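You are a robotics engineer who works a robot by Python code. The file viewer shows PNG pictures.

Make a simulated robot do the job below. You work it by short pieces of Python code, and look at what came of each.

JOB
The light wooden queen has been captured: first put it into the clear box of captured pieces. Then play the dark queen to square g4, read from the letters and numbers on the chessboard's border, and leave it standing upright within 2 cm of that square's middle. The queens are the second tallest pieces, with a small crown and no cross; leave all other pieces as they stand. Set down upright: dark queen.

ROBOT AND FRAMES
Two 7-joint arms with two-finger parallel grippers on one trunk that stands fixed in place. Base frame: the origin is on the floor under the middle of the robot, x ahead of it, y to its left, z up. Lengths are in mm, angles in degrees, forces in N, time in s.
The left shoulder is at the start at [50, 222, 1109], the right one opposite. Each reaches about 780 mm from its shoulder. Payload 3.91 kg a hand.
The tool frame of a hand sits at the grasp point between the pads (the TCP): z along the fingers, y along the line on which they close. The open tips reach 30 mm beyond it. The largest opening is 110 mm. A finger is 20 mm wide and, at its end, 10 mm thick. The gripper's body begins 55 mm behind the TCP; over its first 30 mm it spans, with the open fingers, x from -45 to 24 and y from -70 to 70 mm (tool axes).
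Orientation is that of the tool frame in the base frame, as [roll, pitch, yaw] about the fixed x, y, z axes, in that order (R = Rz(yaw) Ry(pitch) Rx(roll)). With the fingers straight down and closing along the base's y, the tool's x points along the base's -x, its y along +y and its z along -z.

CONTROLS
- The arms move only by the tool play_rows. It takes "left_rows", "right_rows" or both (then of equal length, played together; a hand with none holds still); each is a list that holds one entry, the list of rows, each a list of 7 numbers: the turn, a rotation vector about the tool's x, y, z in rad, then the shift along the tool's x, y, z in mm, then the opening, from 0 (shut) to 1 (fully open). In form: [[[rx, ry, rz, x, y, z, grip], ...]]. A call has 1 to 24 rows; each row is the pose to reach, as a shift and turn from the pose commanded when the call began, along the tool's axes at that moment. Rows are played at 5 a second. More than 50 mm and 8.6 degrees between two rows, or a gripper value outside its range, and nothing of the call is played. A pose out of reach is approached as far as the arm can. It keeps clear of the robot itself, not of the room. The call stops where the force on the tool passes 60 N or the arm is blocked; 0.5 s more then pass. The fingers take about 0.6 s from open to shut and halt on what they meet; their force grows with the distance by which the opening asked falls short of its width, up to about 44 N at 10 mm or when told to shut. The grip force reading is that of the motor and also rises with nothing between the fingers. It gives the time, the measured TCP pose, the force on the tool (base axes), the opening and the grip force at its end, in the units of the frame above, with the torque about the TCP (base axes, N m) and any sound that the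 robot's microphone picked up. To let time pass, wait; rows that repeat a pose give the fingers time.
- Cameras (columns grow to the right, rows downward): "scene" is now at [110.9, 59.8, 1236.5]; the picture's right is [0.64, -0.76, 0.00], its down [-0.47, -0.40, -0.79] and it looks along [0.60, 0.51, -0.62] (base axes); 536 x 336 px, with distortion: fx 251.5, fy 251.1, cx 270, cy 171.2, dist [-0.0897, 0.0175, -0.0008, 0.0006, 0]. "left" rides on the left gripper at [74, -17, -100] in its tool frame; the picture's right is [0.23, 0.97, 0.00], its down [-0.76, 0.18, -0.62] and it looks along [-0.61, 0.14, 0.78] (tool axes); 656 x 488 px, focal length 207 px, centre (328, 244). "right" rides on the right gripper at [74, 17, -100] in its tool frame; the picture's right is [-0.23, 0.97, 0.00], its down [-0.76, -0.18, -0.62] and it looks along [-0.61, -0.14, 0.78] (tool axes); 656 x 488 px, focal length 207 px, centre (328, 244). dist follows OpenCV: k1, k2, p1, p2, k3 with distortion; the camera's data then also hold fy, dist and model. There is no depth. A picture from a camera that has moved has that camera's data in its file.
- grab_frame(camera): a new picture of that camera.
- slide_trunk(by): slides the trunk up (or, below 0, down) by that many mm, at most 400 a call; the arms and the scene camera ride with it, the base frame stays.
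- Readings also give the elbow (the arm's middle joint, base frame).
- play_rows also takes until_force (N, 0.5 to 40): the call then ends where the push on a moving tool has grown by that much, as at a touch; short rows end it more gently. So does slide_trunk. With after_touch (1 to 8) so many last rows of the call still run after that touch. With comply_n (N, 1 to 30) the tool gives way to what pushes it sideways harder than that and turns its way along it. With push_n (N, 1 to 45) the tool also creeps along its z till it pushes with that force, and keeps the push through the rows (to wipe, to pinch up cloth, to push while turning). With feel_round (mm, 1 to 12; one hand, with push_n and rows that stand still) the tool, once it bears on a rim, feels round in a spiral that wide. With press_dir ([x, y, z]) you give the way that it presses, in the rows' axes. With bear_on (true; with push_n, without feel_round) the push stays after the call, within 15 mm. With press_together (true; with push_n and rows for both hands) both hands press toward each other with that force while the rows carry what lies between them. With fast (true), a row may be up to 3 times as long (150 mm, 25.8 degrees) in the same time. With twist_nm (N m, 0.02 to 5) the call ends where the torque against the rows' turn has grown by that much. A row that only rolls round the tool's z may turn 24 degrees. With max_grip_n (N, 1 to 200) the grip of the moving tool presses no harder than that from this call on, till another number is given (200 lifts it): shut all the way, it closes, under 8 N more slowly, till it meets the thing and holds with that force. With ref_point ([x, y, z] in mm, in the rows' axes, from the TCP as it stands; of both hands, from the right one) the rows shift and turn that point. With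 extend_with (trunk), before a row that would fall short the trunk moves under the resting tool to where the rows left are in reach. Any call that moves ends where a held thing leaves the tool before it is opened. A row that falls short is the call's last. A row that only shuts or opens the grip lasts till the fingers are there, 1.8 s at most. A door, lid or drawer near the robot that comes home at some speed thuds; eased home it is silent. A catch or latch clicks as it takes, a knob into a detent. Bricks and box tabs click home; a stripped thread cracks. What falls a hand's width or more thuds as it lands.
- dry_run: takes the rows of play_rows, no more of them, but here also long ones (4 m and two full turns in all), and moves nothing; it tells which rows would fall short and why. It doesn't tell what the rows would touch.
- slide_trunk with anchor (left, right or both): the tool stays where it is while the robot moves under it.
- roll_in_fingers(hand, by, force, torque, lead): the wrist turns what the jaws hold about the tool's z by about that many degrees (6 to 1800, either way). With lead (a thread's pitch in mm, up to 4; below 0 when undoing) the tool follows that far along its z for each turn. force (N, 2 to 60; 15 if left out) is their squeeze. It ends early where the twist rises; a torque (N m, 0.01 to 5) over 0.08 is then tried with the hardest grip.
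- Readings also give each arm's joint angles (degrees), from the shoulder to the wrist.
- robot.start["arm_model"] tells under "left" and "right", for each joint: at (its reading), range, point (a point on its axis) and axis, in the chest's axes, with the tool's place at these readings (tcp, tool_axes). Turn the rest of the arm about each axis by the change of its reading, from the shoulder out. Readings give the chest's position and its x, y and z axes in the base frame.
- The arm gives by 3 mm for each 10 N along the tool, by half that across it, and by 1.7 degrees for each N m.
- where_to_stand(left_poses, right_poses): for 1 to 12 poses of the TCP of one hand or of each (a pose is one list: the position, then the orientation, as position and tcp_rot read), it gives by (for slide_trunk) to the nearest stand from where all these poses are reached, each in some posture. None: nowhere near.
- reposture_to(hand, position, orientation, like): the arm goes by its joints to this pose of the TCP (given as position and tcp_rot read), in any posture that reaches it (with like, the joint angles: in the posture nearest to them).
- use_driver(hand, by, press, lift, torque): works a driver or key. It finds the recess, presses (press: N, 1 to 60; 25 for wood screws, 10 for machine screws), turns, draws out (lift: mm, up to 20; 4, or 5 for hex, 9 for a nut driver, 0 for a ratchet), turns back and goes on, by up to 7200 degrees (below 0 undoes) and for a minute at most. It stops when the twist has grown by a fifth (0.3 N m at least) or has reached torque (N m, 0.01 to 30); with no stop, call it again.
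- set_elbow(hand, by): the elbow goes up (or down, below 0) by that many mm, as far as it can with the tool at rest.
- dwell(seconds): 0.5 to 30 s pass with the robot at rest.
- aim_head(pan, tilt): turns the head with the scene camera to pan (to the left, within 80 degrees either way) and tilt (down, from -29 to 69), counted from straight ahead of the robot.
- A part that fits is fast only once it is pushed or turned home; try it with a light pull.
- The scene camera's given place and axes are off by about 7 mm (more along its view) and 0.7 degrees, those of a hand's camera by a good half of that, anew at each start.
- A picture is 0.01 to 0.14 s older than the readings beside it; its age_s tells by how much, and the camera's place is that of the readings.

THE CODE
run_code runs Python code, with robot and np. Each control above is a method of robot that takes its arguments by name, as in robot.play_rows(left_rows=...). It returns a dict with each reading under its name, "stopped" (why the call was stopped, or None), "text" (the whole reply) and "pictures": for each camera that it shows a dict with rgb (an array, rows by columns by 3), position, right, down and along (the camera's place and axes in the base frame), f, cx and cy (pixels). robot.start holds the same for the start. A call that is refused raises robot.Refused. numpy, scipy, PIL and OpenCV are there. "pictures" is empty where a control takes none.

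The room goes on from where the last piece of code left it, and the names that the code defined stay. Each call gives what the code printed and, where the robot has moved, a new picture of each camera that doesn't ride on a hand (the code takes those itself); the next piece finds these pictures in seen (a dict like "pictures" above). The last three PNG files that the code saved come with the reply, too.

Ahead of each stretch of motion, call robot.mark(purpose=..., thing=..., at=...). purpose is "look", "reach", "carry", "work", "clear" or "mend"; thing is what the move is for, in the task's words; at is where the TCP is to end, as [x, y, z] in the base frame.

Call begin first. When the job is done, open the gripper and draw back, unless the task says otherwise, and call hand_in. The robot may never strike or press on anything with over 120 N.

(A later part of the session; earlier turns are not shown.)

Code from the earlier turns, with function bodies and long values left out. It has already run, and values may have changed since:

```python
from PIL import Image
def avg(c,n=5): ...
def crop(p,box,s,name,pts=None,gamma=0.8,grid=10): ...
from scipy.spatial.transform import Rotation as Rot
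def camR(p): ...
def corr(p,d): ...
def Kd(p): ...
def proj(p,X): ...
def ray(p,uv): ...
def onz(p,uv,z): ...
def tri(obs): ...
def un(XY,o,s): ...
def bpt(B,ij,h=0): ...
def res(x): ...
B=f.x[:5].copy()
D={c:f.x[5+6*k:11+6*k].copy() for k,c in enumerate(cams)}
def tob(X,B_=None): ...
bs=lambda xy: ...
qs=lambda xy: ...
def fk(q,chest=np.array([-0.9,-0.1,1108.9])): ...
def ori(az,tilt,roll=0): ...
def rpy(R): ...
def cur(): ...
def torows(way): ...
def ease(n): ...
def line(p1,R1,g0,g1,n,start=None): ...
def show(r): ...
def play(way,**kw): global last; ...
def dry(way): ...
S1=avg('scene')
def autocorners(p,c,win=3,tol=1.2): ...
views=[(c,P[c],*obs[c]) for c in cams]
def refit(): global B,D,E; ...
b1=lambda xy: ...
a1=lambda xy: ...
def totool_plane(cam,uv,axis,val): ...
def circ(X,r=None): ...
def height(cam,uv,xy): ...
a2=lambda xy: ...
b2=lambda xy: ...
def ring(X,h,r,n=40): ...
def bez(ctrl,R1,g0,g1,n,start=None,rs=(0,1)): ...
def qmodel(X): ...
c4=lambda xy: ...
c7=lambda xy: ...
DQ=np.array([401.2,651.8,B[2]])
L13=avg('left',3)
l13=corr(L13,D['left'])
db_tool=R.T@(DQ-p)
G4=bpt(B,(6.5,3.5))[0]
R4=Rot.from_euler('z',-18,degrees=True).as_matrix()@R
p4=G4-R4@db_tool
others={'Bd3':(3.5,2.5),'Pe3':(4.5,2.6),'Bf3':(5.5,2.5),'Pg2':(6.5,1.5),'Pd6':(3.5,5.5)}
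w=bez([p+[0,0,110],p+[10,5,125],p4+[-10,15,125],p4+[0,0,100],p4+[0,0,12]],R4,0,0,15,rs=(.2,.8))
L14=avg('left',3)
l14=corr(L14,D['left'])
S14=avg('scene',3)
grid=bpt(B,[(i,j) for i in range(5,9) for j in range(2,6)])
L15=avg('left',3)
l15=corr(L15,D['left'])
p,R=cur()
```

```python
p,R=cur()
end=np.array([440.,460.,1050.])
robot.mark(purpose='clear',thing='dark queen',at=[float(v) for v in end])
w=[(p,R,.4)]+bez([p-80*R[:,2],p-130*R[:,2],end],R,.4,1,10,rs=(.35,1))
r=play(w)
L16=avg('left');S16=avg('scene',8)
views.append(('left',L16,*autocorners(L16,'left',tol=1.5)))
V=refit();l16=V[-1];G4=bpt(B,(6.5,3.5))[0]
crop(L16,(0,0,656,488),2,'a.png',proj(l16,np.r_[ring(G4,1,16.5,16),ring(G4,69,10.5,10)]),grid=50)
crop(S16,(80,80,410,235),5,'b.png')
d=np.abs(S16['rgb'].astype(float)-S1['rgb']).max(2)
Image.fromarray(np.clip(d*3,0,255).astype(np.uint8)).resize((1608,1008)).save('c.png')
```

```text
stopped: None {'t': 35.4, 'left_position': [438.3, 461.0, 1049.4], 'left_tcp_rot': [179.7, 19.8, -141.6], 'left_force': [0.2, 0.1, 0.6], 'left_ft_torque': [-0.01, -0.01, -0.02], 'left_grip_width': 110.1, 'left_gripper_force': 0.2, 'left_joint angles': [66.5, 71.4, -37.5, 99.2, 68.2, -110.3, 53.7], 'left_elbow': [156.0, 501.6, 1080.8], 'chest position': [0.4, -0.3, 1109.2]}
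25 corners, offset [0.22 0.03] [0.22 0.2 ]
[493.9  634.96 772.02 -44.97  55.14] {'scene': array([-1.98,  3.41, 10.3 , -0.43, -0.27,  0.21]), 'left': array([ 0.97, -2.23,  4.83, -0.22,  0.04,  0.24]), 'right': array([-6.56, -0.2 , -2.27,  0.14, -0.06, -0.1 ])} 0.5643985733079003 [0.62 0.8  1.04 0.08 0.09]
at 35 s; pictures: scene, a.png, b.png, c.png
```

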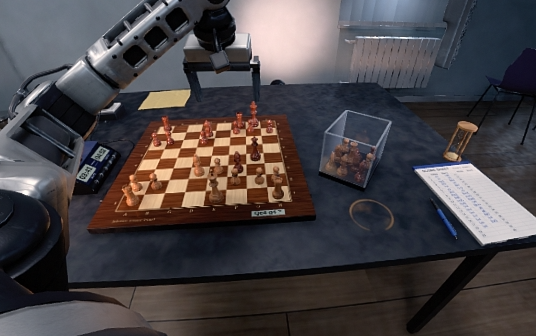

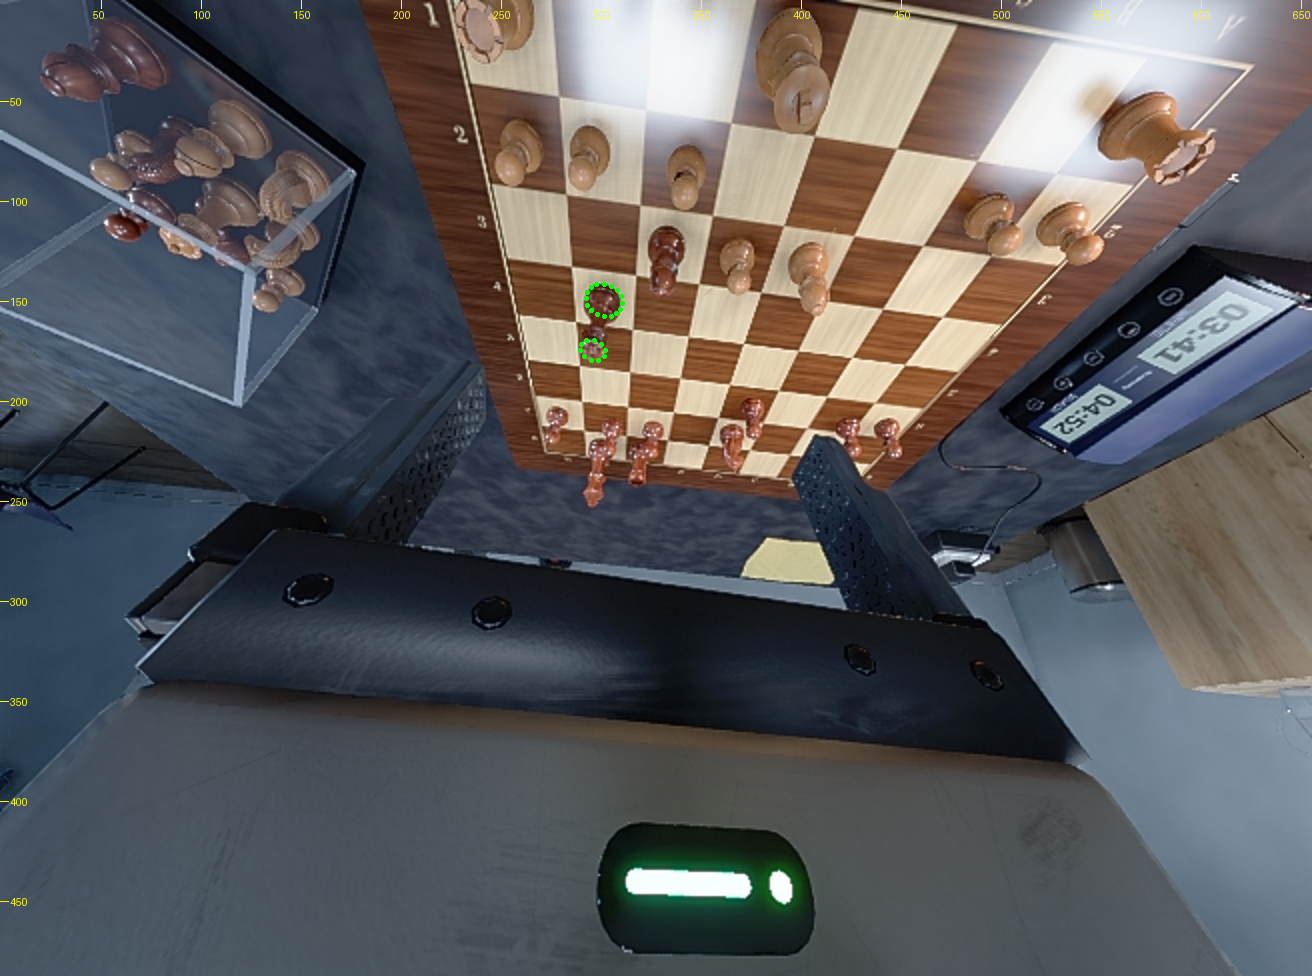

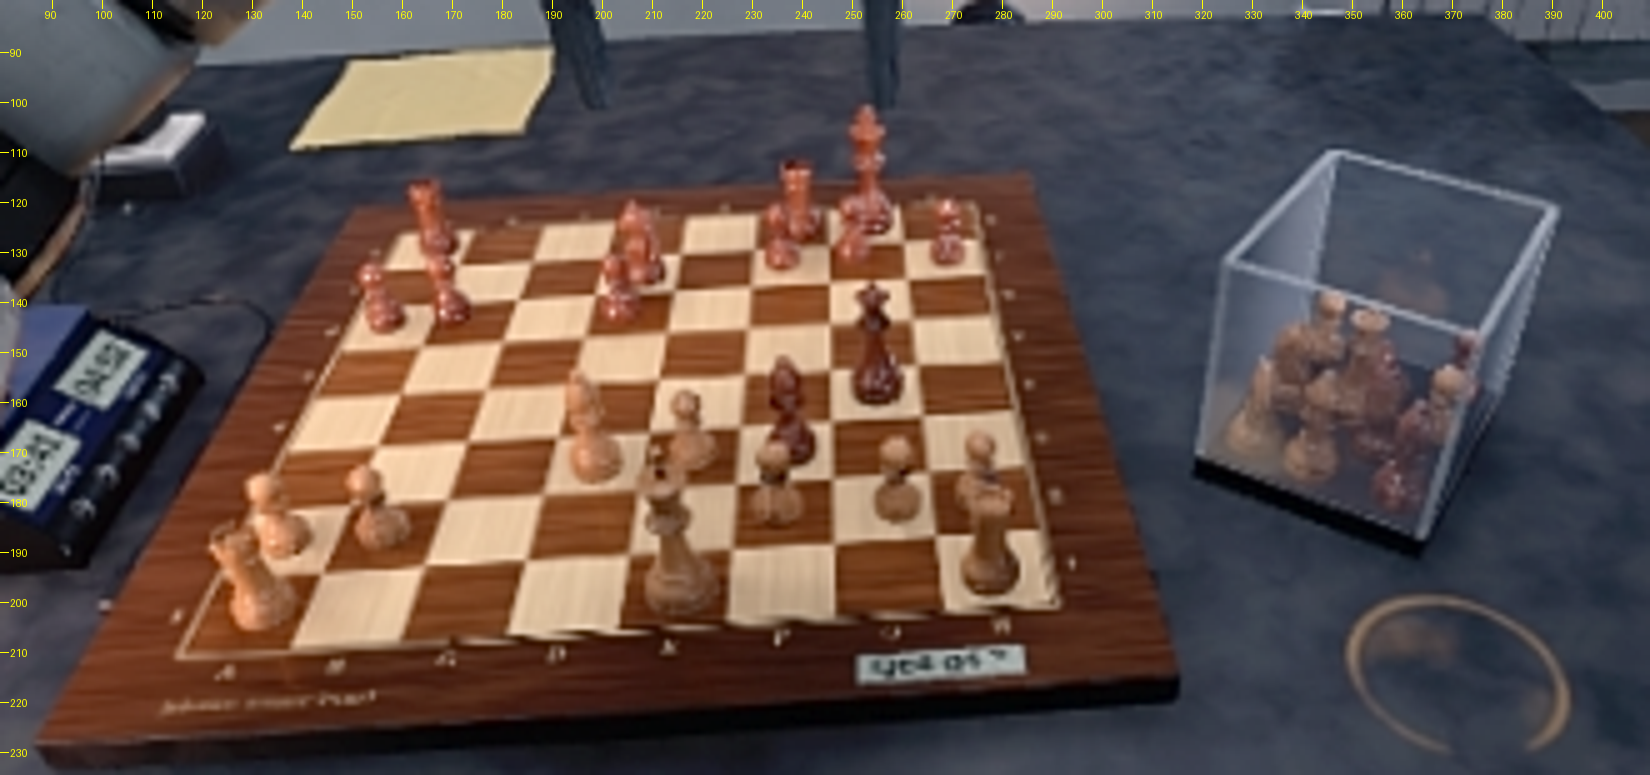

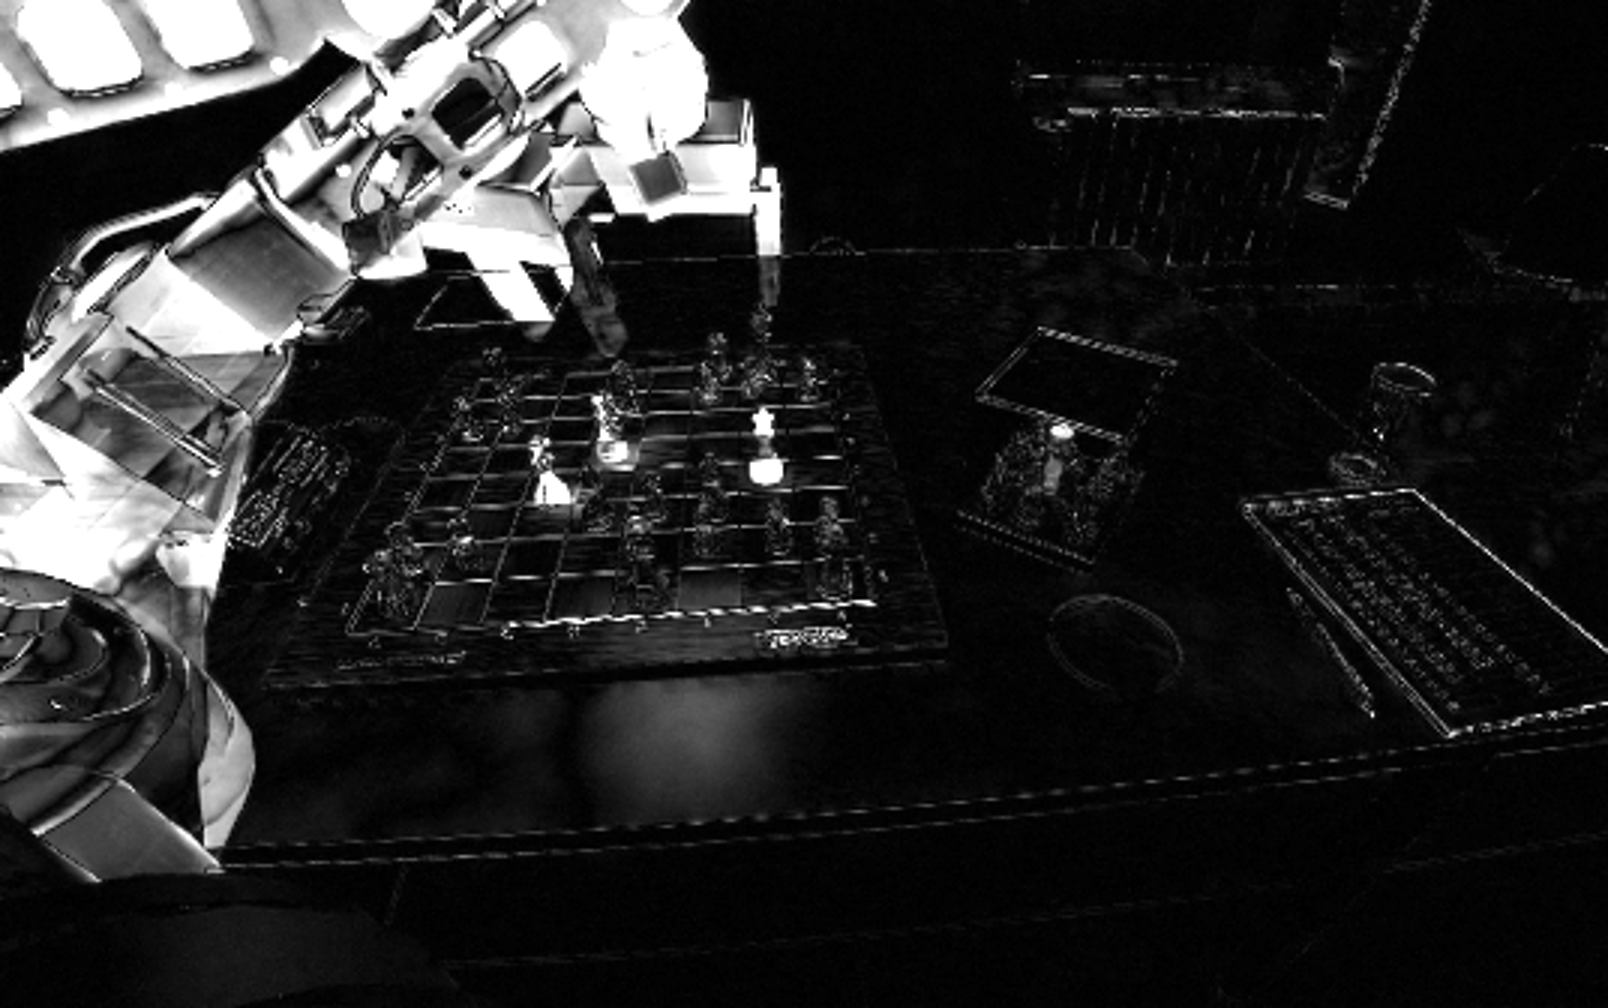

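Request:
hand_in()

```text
Handed in.
```

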